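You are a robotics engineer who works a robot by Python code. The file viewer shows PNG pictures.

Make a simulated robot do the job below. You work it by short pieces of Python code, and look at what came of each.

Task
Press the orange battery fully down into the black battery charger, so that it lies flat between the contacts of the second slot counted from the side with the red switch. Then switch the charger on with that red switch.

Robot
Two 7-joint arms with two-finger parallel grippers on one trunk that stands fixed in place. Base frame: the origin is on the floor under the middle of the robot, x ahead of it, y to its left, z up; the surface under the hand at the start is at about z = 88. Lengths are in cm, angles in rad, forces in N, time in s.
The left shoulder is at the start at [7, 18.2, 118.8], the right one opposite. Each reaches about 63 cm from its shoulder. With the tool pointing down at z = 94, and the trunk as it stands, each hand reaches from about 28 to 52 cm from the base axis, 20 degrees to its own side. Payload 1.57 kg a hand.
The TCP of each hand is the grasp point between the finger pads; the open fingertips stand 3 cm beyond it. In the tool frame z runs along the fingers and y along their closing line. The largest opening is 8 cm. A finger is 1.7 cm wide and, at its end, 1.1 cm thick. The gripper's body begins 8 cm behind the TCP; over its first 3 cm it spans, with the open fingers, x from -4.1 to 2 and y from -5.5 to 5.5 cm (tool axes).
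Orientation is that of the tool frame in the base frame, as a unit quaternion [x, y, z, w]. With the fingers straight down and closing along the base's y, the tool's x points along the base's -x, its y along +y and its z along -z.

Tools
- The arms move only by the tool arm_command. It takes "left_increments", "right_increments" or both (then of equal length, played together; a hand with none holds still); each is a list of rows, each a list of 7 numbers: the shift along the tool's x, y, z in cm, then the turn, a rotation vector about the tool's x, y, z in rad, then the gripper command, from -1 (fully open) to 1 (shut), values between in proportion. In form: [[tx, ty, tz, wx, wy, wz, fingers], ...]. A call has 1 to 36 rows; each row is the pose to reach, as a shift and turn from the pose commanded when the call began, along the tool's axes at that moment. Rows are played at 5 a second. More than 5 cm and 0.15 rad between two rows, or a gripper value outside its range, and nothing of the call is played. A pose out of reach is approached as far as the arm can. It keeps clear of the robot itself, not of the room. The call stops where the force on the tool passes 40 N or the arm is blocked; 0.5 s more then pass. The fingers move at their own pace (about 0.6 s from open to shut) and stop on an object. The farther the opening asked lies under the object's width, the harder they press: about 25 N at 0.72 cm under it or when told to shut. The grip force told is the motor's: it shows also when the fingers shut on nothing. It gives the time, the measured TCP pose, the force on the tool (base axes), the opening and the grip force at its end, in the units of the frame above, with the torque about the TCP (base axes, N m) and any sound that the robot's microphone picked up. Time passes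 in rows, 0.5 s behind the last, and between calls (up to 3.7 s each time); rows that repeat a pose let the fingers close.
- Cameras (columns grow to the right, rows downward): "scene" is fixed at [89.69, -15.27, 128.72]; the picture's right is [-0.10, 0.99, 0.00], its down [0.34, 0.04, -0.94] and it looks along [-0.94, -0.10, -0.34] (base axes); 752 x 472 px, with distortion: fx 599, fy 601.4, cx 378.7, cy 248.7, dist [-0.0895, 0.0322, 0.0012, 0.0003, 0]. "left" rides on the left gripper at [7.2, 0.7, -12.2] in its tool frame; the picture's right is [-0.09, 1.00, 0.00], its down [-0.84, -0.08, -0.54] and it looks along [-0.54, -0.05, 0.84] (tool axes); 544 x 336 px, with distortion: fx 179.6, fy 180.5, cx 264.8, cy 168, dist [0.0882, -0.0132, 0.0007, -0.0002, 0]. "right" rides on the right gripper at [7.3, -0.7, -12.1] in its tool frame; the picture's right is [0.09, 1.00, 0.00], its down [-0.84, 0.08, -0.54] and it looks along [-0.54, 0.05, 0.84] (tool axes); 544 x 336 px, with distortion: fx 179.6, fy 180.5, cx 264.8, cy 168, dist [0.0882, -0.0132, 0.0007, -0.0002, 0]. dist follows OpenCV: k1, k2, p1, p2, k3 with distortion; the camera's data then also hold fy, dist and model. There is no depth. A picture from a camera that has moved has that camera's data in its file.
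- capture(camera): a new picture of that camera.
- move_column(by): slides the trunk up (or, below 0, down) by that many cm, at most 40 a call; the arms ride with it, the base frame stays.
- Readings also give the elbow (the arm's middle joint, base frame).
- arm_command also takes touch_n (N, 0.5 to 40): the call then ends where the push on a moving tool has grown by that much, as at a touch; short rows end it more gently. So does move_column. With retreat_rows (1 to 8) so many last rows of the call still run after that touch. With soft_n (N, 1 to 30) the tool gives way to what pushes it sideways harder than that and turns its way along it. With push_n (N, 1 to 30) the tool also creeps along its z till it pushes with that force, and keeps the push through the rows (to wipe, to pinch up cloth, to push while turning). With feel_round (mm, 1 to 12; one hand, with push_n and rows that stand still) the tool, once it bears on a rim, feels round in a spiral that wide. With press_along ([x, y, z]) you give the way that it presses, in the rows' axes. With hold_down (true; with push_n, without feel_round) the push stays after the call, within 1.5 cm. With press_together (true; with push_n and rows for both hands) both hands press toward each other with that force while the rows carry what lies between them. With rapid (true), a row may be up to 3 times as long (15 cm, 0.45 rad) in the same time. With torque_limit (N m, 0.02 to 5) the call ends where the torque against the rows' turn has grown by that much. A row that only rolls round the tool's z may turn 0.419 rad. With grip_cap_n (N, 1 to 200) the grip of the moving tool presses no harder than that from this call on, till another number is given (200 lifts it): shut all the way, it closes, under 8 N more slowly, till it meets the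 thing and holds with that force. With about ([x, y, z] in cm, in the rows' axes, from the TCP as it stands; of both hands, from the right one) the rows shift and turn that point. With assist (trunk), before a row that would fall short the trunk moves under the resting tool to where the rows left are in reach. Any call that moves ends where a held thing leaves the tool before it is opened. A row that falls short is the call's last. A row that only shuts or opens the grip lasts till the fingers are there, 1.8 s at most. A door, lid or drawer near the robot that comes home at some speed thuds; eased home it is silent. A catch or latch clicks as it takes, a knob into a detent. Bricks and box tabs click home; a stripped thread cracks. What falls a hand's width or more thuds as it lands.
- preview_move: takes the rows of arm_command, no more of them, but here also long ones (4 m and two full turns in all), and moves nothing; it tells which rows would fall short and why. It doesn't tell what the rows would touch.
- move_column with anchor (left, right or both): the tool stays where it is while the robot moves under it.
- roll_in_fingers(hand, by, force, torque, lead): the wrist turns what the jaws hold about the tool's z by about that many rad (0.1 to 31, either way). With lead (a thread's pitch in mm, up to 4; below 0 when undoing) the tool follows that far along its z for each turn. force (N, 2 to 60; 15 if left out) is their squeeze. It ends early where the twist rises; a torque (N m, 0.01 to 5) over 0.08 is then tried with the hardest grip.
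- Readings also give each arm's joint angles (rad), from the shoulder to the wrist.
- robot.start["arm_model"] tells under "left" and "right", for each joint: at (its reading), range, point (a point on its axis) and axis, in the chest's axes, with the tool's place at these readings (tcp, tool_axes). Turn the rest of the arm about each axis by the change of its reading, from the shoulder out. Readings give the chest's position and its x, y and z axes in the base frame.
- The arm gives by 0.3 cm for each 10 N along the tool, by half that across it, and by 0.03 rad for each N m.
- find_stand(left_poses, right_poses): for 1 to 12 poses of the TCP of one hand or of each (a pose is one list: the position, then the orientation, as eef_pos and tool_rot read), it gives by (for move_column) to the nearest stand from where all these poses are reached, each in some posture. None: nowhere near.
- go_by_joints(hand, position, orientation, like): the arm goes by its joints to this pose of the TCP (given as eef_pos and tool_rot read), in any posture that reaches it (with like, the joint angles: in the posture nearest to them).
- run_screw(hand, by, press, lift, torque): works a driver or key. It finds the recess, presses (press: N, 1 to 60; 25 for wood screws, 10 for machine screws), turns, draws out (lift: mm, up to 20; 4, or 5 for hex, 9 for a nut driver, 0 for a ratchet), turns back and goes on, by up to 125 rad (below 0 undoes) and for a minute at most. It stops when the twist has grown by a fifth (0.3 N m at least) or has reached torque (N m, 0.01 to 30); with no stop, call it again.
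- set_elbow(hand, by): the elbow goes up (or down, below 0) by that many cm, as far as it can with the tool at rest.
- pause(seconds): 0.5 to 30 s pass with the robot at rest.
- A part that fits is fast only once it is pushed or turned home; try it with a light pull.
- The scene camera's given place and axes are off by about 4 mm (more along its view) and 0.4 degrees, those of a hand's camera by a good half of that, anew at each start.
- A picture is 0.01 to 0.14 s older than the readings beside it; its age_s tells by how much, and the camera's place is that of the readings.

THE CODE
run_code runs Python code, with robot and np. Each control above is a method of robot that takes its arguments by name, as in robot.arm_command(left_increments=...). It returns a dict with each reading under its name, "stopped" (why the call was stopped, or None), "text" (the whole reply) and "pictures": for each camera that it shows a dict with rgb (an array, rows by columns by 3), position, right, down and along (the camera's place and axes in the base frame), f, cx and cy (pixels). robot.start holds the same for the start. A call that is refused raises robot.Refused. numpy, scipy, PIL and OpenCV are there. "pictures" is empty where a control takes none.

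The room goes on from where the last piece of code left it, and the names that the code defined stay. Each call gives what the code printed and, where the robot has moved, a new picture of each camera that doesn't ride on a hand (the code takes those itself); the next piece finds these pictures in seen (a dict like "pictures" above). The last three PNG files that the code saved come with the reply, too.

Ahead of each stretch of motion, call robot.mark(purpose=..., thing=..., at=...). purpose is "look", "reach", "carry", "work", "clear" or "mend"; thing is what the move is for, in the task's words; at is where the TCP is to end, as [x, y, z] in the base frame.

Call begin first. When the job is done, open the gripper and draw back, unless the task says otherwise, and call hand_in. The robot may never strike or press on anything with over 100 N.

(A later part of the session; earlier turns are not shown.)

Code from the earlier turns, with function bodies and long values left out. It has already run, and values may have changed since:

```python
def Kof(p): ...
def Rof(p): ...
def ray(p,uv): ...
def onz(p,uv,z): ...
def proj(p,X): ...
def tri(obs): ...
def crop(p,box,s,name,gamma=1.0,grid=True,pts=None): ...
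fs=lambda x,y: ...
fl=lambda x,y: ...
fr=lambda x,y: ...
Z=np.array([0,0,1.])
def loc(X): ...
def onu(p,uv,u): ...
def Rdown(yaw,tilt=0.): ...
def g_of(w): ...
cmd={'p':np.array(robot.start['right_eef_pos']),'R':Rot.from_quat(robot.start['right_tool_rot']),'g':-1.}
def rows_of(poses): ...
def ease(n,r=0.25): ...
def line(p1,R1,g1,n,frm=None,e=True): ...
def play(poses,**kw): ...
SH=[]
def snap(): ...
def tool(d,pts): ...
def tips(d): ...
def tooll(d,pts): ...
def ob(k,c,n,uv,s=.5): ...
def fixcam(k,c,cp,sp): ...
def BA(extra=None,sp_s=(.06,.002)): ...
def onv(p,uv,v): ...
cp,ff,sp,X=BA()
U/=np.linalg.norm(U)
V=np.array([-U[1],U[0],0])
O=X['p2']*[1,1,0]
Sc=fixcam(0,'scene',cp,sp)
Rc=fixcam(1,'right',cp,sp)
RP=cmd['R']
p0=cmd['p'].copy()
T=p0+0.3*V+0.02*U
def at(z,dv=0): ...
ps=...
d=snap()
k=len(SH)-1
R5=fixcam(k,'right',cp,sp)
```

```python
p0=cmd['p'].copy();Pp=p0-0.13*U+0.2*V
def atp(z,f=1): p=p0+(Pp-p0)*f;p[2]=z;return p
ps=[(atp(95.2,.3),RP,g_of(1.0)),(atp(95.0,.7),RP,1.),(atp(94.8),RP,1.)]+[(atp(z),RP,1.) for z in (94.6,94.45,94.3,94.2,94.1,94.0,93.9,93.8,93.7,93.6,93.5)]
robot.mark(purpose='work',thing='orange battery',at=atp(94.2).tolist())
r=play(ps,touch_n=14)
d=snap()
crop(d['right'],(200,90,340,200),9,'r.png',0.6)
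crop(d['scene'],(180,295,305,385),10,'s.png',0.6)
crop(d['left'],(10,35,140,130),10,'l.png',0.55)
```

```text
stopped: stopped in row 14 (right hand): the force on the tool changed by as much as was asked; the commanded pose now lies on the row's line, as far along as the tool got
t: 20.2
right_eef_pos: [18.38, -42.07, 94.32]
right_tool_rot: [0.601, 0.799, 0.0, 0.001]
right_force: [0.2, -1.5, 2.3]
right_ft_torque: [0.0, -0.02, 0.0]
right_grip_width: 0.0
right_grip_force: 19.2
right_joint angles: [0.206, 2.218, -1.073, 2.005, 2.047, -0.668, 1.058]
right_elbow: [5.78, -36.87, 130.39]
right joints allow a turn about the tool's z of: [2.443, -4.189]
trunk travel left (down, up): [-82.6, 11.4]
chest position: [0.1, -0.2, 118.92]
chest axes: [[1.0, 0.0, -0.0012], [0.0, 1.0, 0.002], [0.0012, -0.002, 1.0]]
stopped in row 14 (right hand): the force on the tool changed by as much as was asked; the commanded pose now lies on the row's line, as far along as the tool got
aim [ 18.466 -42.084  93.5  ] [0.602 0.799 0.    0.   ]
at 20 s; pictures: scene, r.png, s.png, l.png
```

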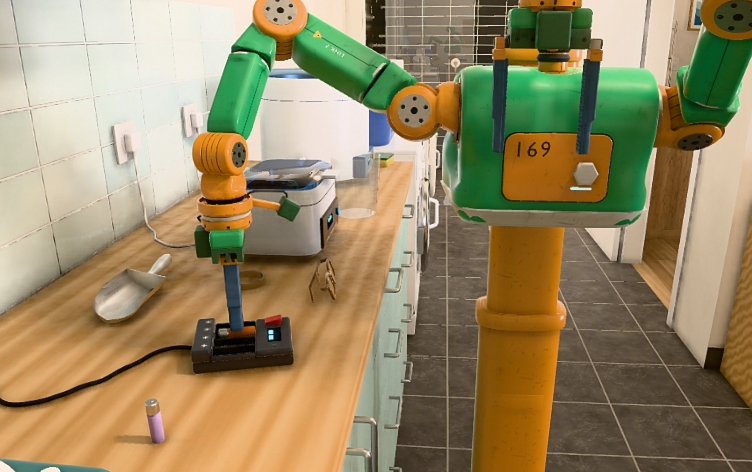

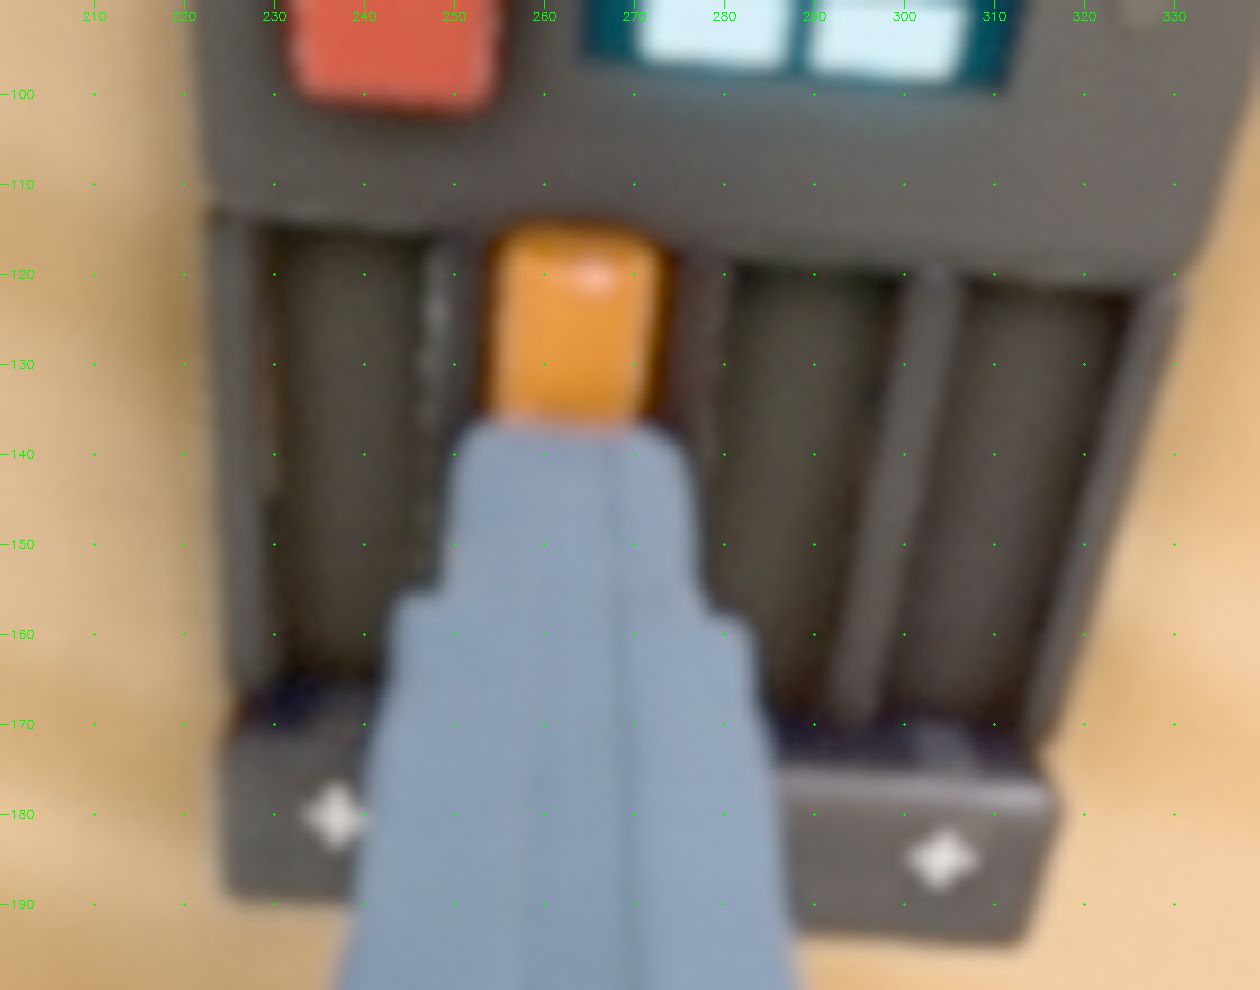

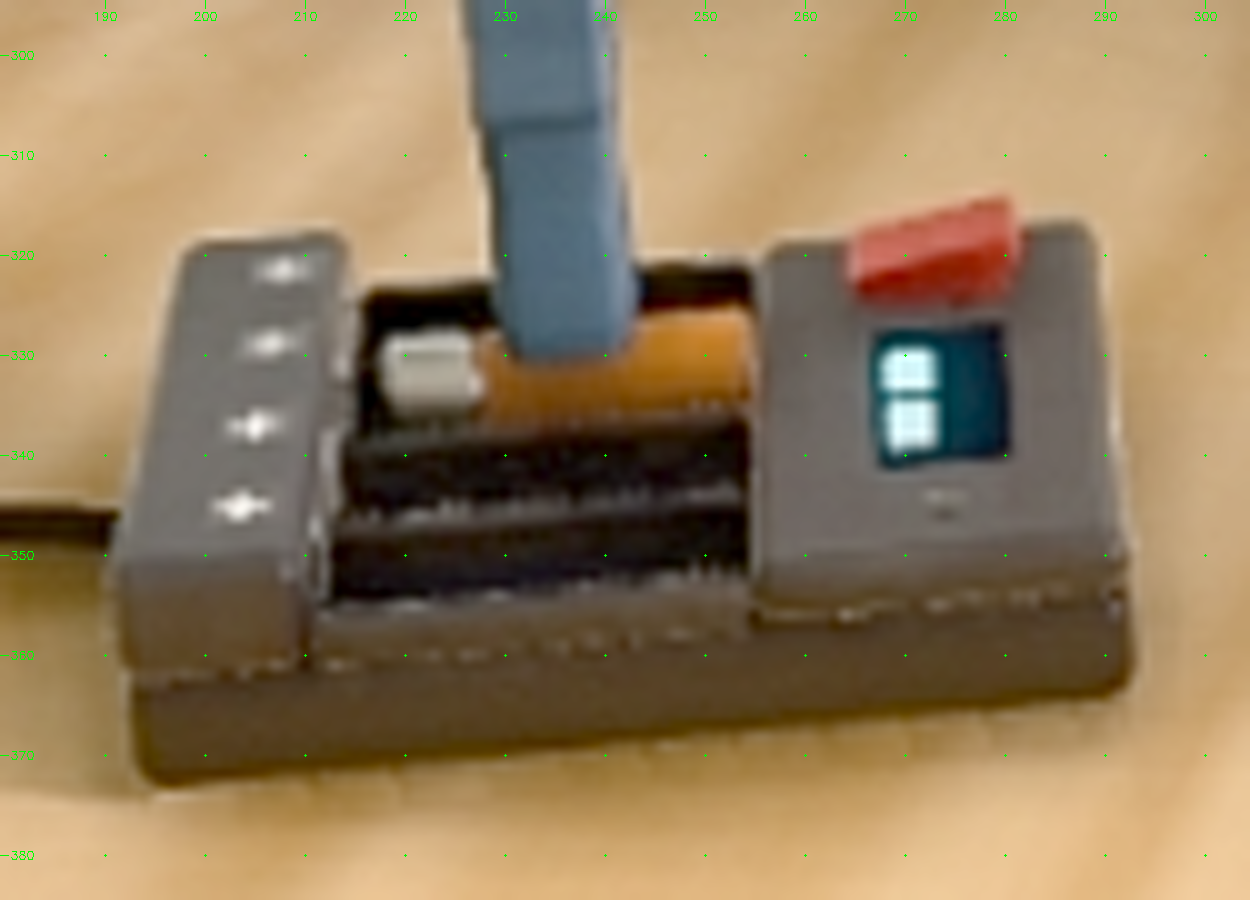

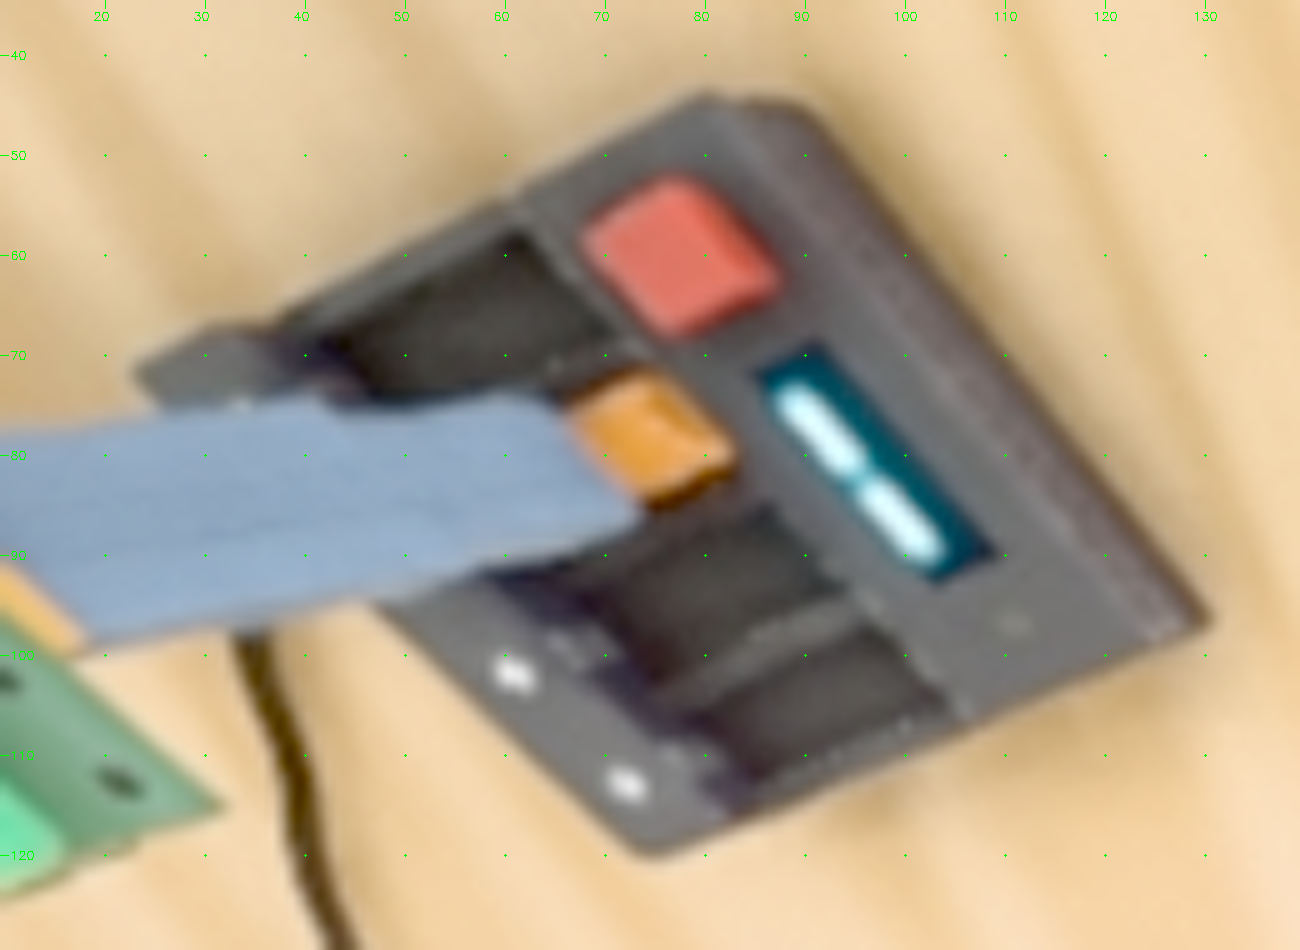

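```python
from scipy.ndimage import map_coordinates
def prof(p,pts):
    uv=proj(p,pts);return np.array([map_coordinates(p['rgb'][...,c].astype(float),[uv[:,1],uv[:,0]],order=1).mean() for c in range(3)])
def W(u,v,z): return O+u*U+v*V+z*Z
Lc=fixcam(0,'left',cp,sp)
for z in np.arange(90.8,89.1,-.1):
    print(round(z,1),np.round(prof(Rc,[W(3.82,v,z) for v in np.linspace(2,5.5,30)])),np.round(prof(Rc,[W(1.49,v,z) for v in np.linspace(2,5.5,30)])),np.round(prof(Rc,[W(-.84,v,z) for v in np.linspace(4.3,5.8,30)])),np.round(prof(Sc,[W(3.82,v,z) for v in np.linspace(2,5.5,30)])),np.round(prof(Lc,[W(u,.9,z) for u in (-.55,.55,1.8,2.85)])))
k=len(SH)-1;R6=fixcam(k,'right',cp,sp);L6=fixcam(k,'left',cp,sp)
crop(R6,(210,40,340,130),10,'r.png',0.8)
```

```text
90.8 [78. 72. 66.] [76. 70. 64.] [75. 68. 62.] [16. 12. 10.] [29. 26. 33.]
90.7 [74. 68. 63.] [74. 68. 62.] [74. 67. 61.] [34. 30. 26.] [27. 24. 30.]
90.6 [69. 62. 57.] [68. 61. 55.] [65. 58. 52.] [47. 43. 39.] [26. 22. 29.]
90.5 [58. 52. 46.] [56. 50. 44.] [52. 46. 39.] [43. 38. 34.] [25. 21. 28.]
90.4 [44. 37. 32.] [42. 35. 30.] [37. 31. 24.] [25. 21. 17.] [23. 19. 26.]
90.3 [29. 22. 17.] [27. 21. 15.] [23. 17. 11.] [11.  7.  4.] [22. 18. 24.]
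90.2 [18. 12.  8.] [16. 10.  6.] [13.  9.  4.] [6. 2. 0.] [20. 16. 22.]
90.1 [13.  7.  4.] [11.  6.  3.] [8. 5. 1.] [5. 2. 1.] [18. 14. 19.]
90.0 [14.  8.  5.] [11.  6.  3.] [9. 5. 2.] [5. 3. 1.] [16. 12. 16.]
89.9 [20. 15. 11.] [17. 13.  9.] [15. 12.  8.] [6. 3. 3.] [15. 10. 13.]
89.8 [27. 23. 19.] [24. 20. 16.] [22. 19. 14.] [7. 5. 5.] [14.  9. 11.]
89.7 [32. 28. 24.] [29. 25. 21.] [27. 23. 18.] [8. 6. 7.] [14.  9. 10.]
89.6 [36. 32. 28.] [33. 29. 25.] [30. 26. 22.] [8. 6. 6.] [14.  9. 10.]
89.5 [40. 36. 33.] [36. 32. 28.] [33. 28. 24.] [14. 12. 11.] [16. 11. 12.]
89.4 [44. 40. 36.] [39. 35. 32.] [34. 30. 26.] [35. 31. 29.] [17. 13. 13.]
89.3 [47. 43. 40.] [41. 36. 33.] [35. 30. 27.] [47. 42. 38.] [19. 15. 15.]
89.2 [49. 45. 41.] [41. 37. 34.] [34. 30. 27.] [51. 44. 38.] [22. 19. 19.]
89.1 [50. 45. 42.] [40. 37. 34.] [33. 29. 25.] [51. 41. 32.] [25. 21. 21.]
at 20 s; pictures: r.png
```

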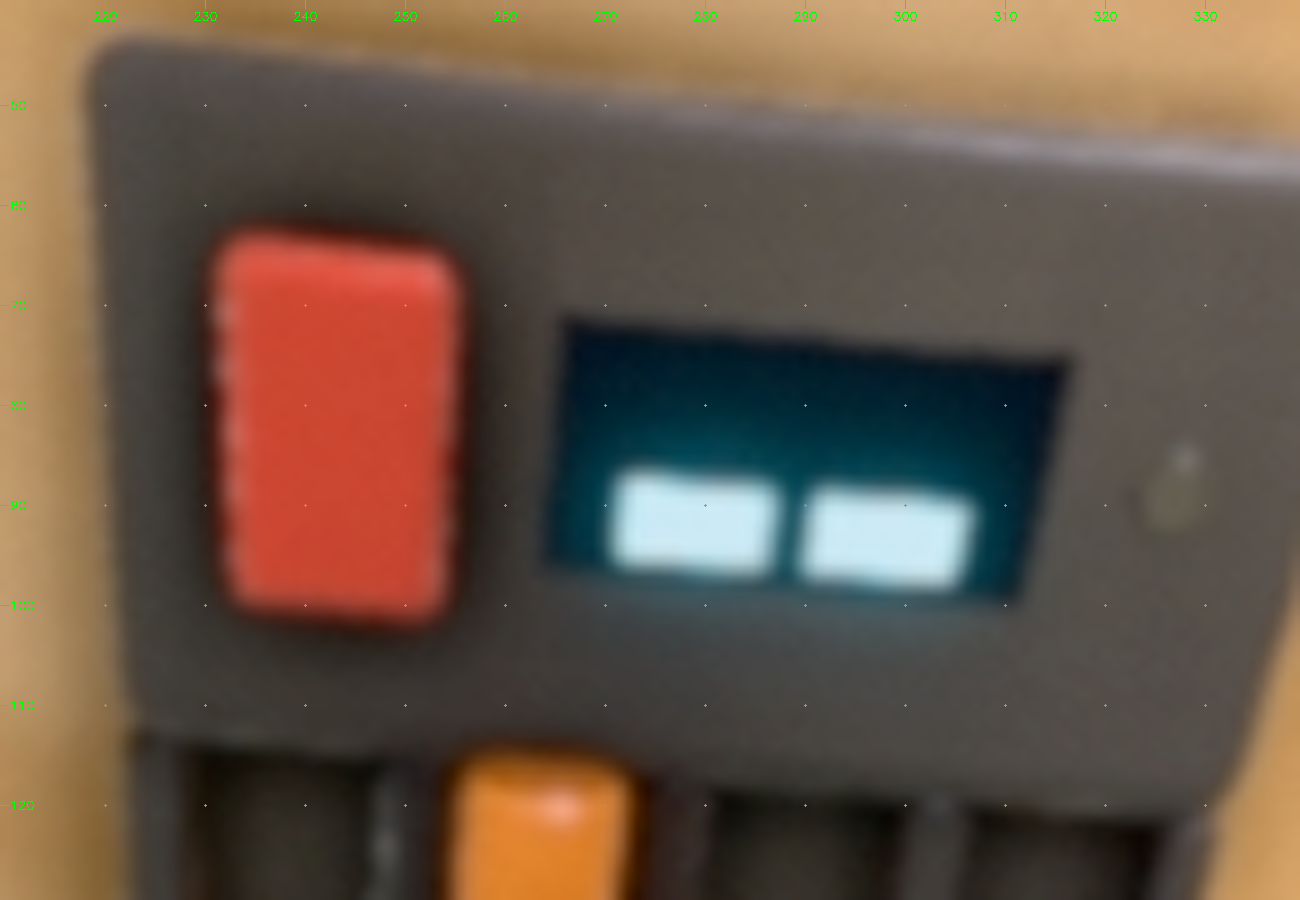

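```python
e1=onz(R6,(243.3,63.2),91.4);e0=onz(R6,(243,101.8),91.05);print(loc(e1),loc(e0),loc(tool(d,[0,0,3])))
cmd['p']=atp(94.3);cmd['R']=RP
Sx=e1+0.2*V+0.07*U;Sx[2]=0
c0=cmd['p'].copy();c3=Sx+Z*95.0;c1=c0+Z*2.2;c2=c3+Z*1.6
ps=[((1-s)**3*c0+3*s*(1-s)**2*c1+3*s*s*(1-s)*c2+s**3*c3,RP,1.) for s in ease(8,.2)]
robot.mark(purpose='reach',thing='red switch',at=c3.tolist())
r=play(ps)
d=snap();print(loc(tool(d,[0,0,3])))
robot.mark(purpose='work',thing='red switch',at=(Sx+Z*94.05).tolist())
r=play([(Sx+Z*z,RP,1.) for z in (94.8,94.6,94.45,94.3,94.15,94.0,93.9,93.8,93.7,93.6)],touch_n=8)
d=snap()
crop(d['right'],(200,90,380,220),8,'r.png',0.6)
crop(d['scene'],(180,295,305,385),10,'s.png',0.6)
crop(d['left'],(10,35,140,130),10,'l.png',0.55)
```

```text
[-2.03  10.357 91.4  ] [-2.027  7.739 91.05 ] [-0.195  4.021 91.32 ]
stopped: None
t: 22.4
right_eef_pos: [14.62, -36.15, 94.85]
right_tool_rot: [0.601, 0.799, 0.0, 0.0]
right_force: [0.2, 0.0, 0.3]
right_ft_torque: [0.04, -0.05, 0.02]
right_grip_width: 0.0
right_grip_force: 19.7
right_joint angles: [0.148, 2.436, -1.162, 2.398, 1.862, -0.419, 1.307]
right_elbow: [5.43, -34.14, 134.07]
right joints allow a turn about the tool's z of: [2.443, -4.363]
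trunk travel left (down, up): [-82.6, 11.4]
chest position: [0.1, -0.21, 118.94]
chest axes: [[1.0, 0.0, -0.0012], [0.0, 1.0, 0.0021], [0.0012, -0.0021, 1.0]]
aim [ 14.88  -36.282  95.   ] [0.602 0.799 0.    0.   ]
[-2.174 10.755 91.85 ]
stopped: stopped in row 6 (right hand): the force on the tool changed by as much as was asked; the commanded pose now lies on the row's line, as far along as the tool got
t: 24.0
right_eef_pos: [14.7, -36.31, 94.14]
right_tool_rot: [0.601, 0.799, 0.001, 0.001]
right_force: [0.0, 0.2, 2.3]
right_ft_torque: [-0.01, -0.01, 0.01]
right_grip_width: 0.0
right_grip_force: 19.6
right_joint angles: [0.119, 2.407, -1.162, 2.382, 1.827, -0.393, 1.337]
right_elbow: [6.04, -34.12, 133.66]
right joints allow a turn about the tool's z of: [2.618, -4.363]
trunk travel left (down, up): [-82.6, 11.4]
chest position: [0.09, -0.16, 118.85]
chest axes: [[1.0, 0.0, -0.0011], [0.0, 1.0, 0.0015], [0.0011, -0.0015, 1.0]]
heard: click
stopped in row 6 (right hand): the force on the tool changed by as much as was asked; the commanded pose now lies on the row's line, as far along as the tool got
aim [ 14.88  -36.282  93.6  ] [0.602 0.799 0.    0.   ]
at 24 s; pictures: scene, r.png, s.png, l.png
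```

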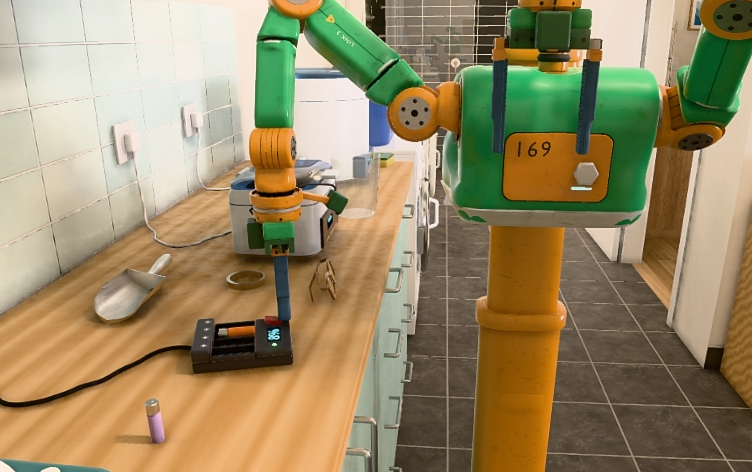

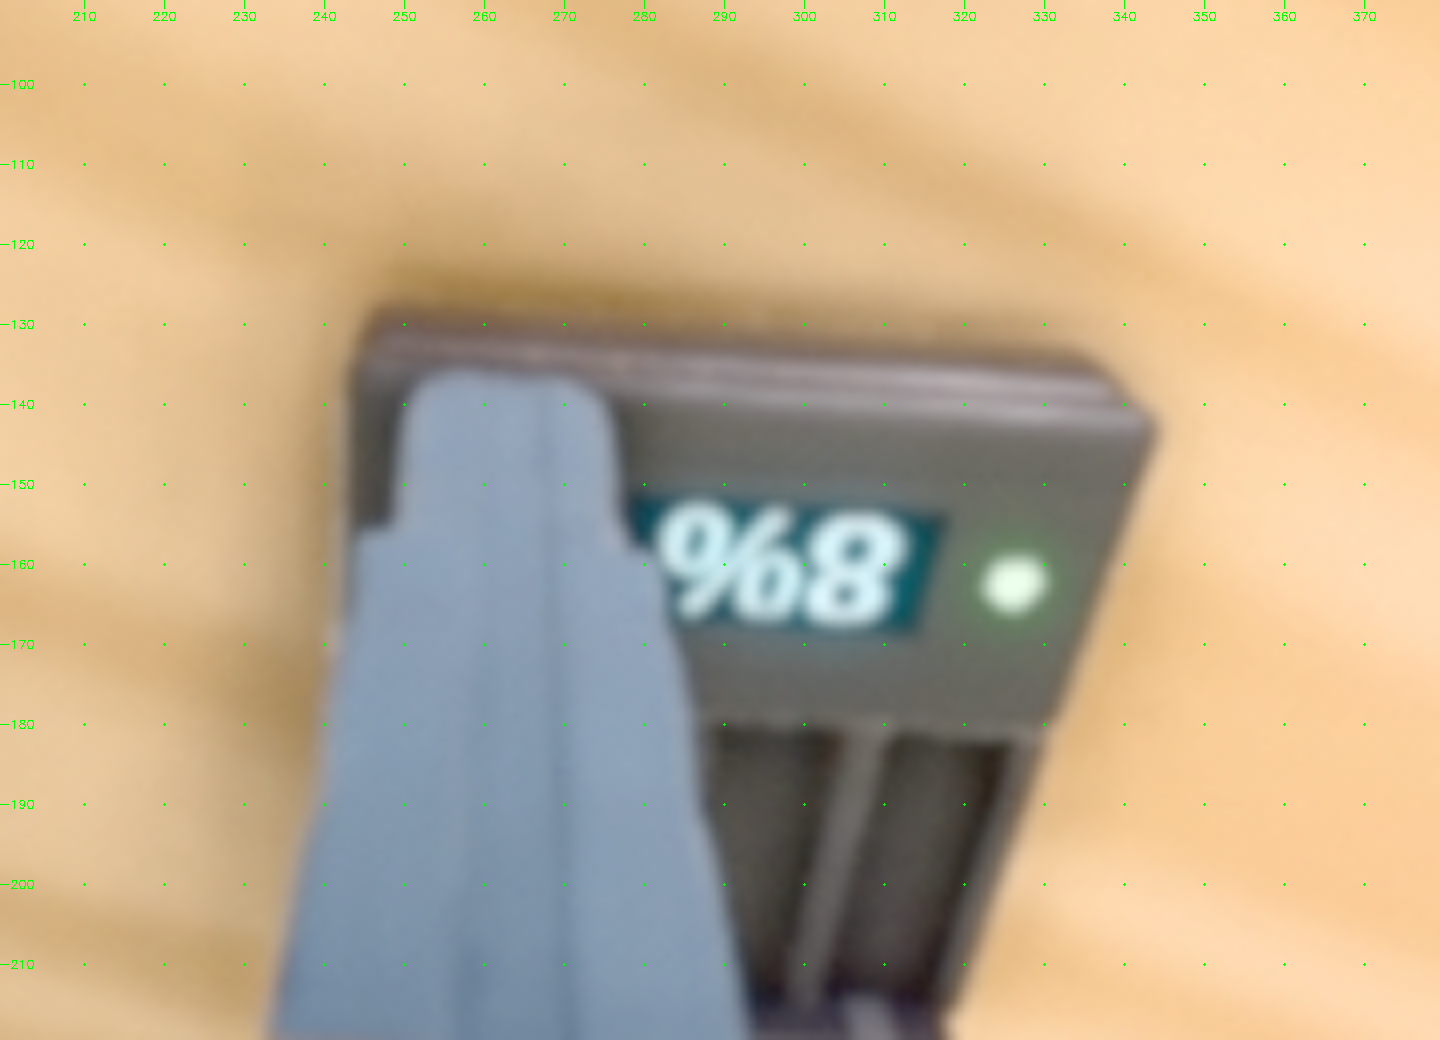

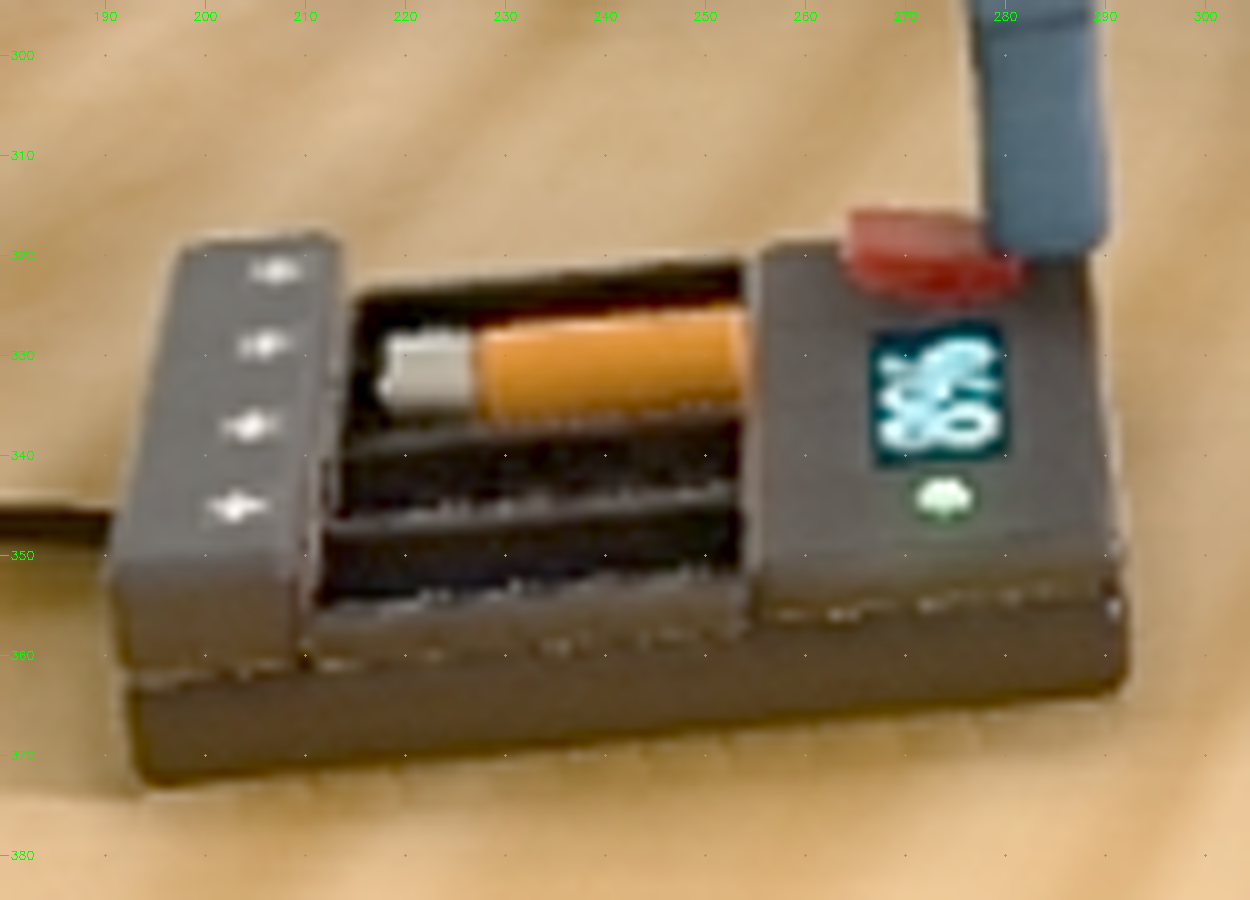

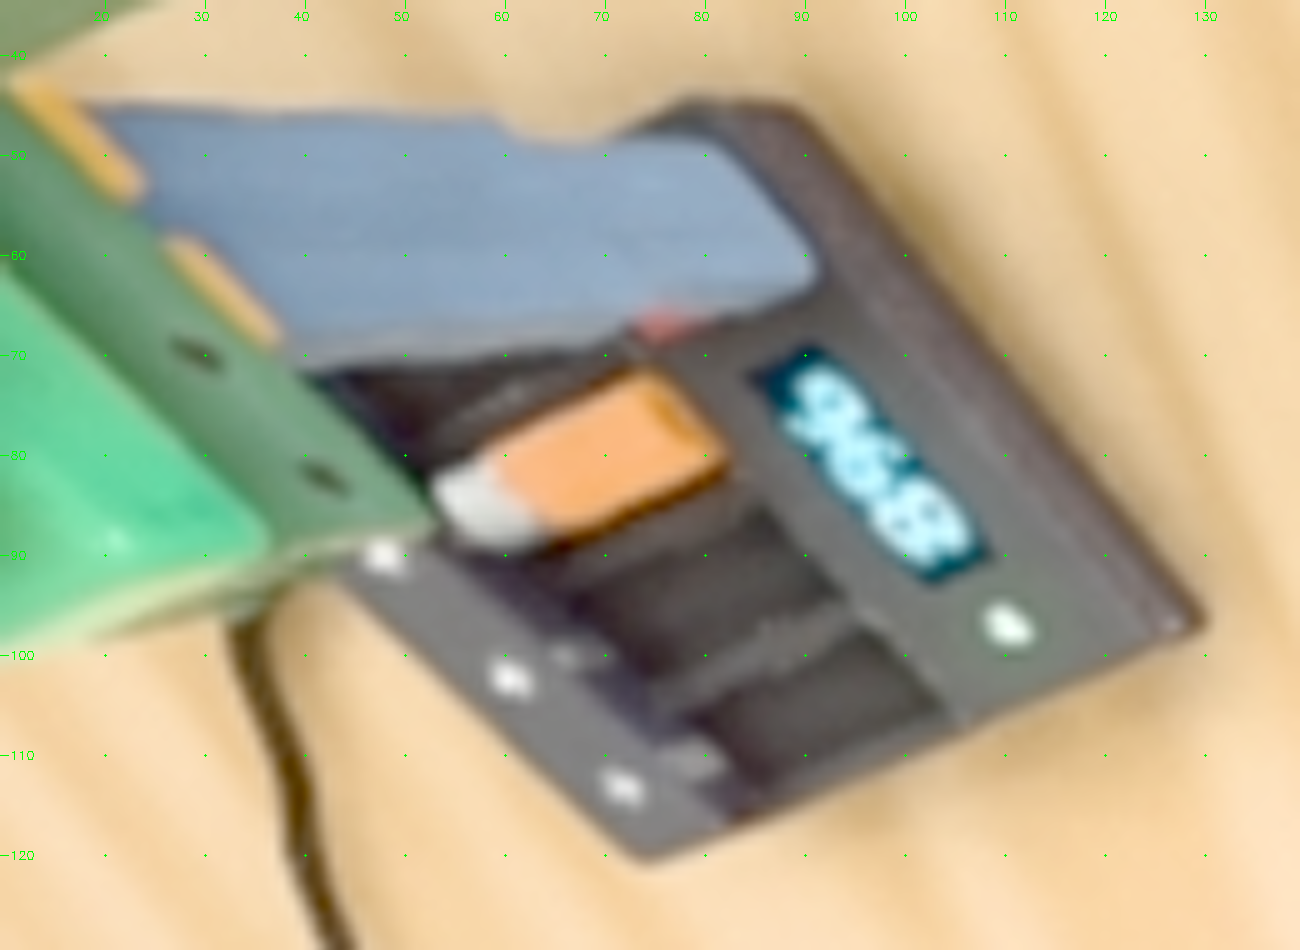

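```python
cmd['p']=Sx+Z*94.14;cmd['R']=RP
c0=cmd['p'].copy();c3=np.array([20.,-38.,107.]);c1=c0+Z*5;c2=c3-np.array([2,-.7,3.5])
ps=[((1-s)**3*c0+3*s*(1-s)**2*c1+3*s*s*(1-s)*c2+s**3*c3,RP,float(1-2*np.clip((s-.2)/.7,0,1))) for s in ease(9,.3)]
pv=robot.preview_move(right_increments=rows_of(ps))['text'];print(pv)
if 'every row' in pv:
    robot.mark(purpose='clear',thing='red switch',at=c3.tolist())
    r=play(ps)
    d=snap()
    crop(d['right'],(190,80,330,190),9,'r.png',0.6,grid=False)
    crop(d['scene'],(180,295,305,385),10,'s.png',0.6,grid=False)
```

```text
every row is in reach
stopped: None
t: 26.2
right_eef_pos: [19.88, -37.88, 106.95]
right_tool_rot: [0.602, 0.799, 0.002, 0.001]
right_force: [-0.2, 0.2, 0.2]
right_ft_torque: [-0.02, -0.01, 0.01]
right_grip_width: 8.03
right_grip_force: 0.0
right_joint angles: [0.66, 2.332, -0.726, 2.093, 2.119, -1.361, 1.255]
right_elbow: [-0.09, -34.97, 130.79]
right joints allow a turn about the tool's z of: [1.92, -4.363]
trunk travel left (down, up): [-82.6, 11.4]
chest position: [0.2, -0.36, 118.99]
chest axes: [[1.0, 0.0, -0.0012], [0.0, 1.0, 0.0021], [0.0012, -0.0021, 1.0]]
aim [ 20. -38. 107.] [0.602 0.799 0.    0.   ]
at 26 s; pictures: scene, r.png, s.png
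```

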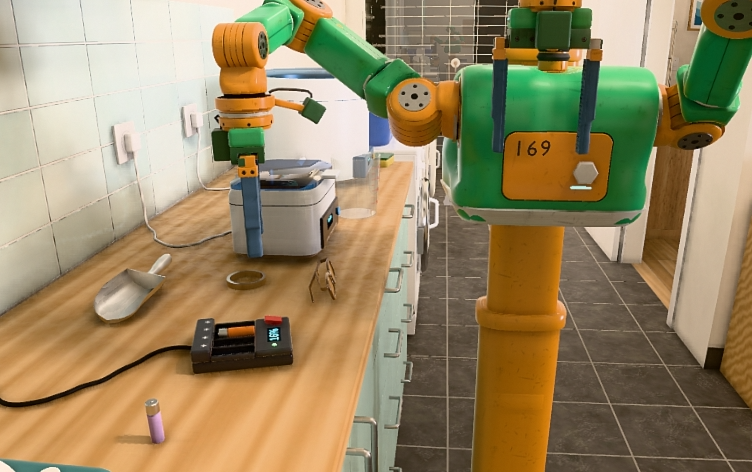

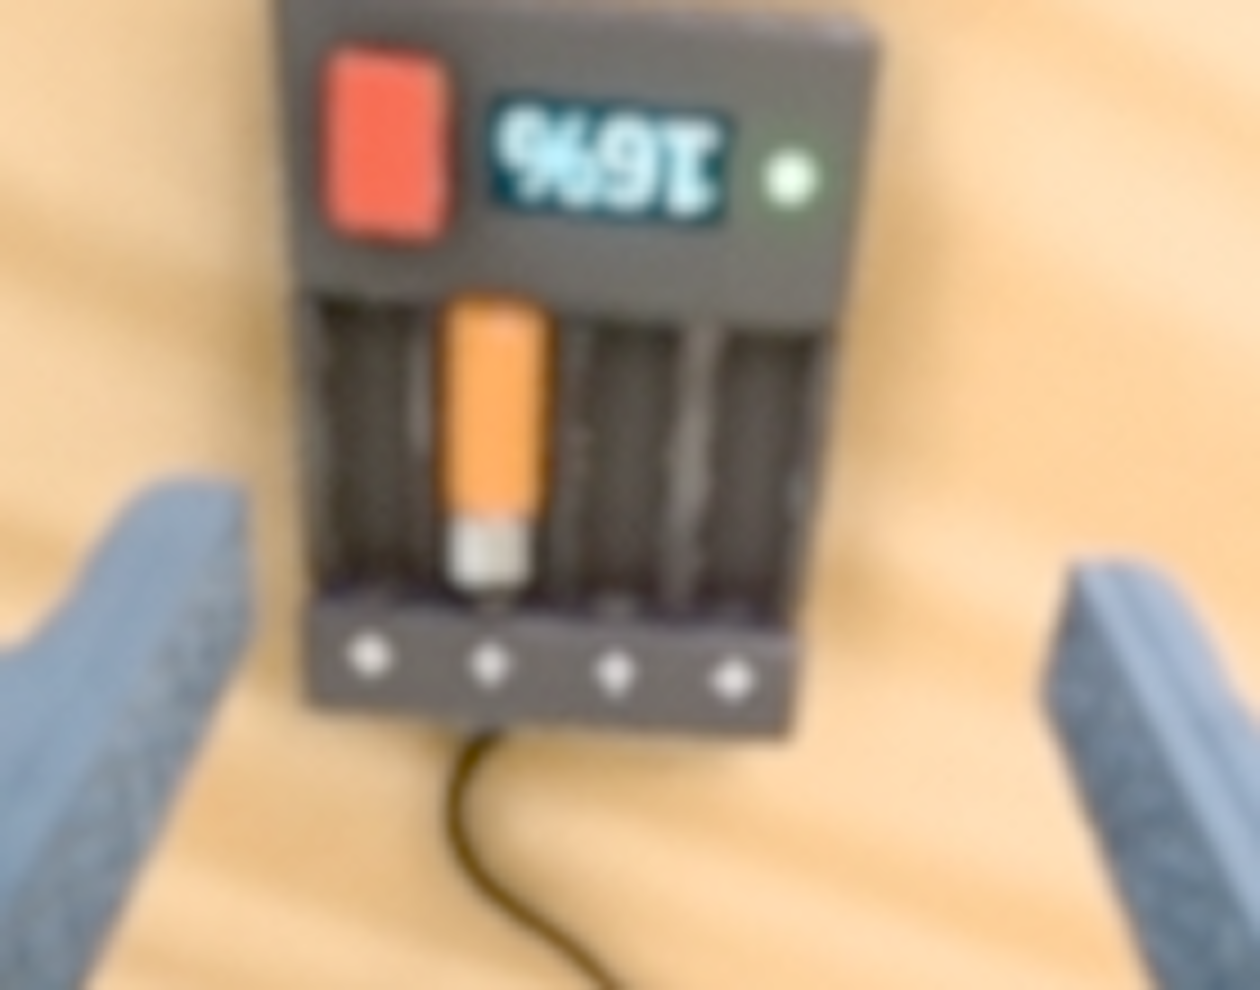

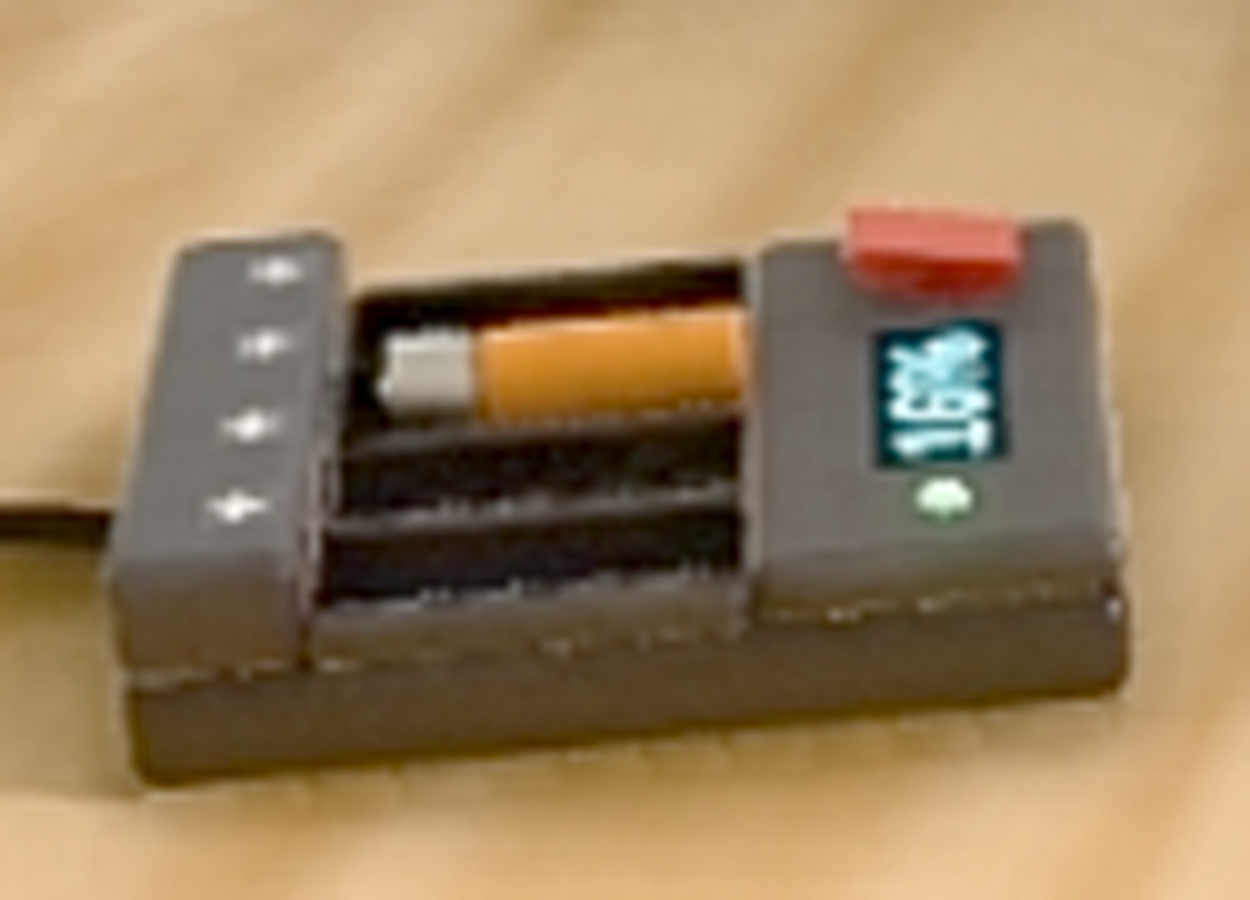

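Request:
hand_in()

```text
Handed in.
```

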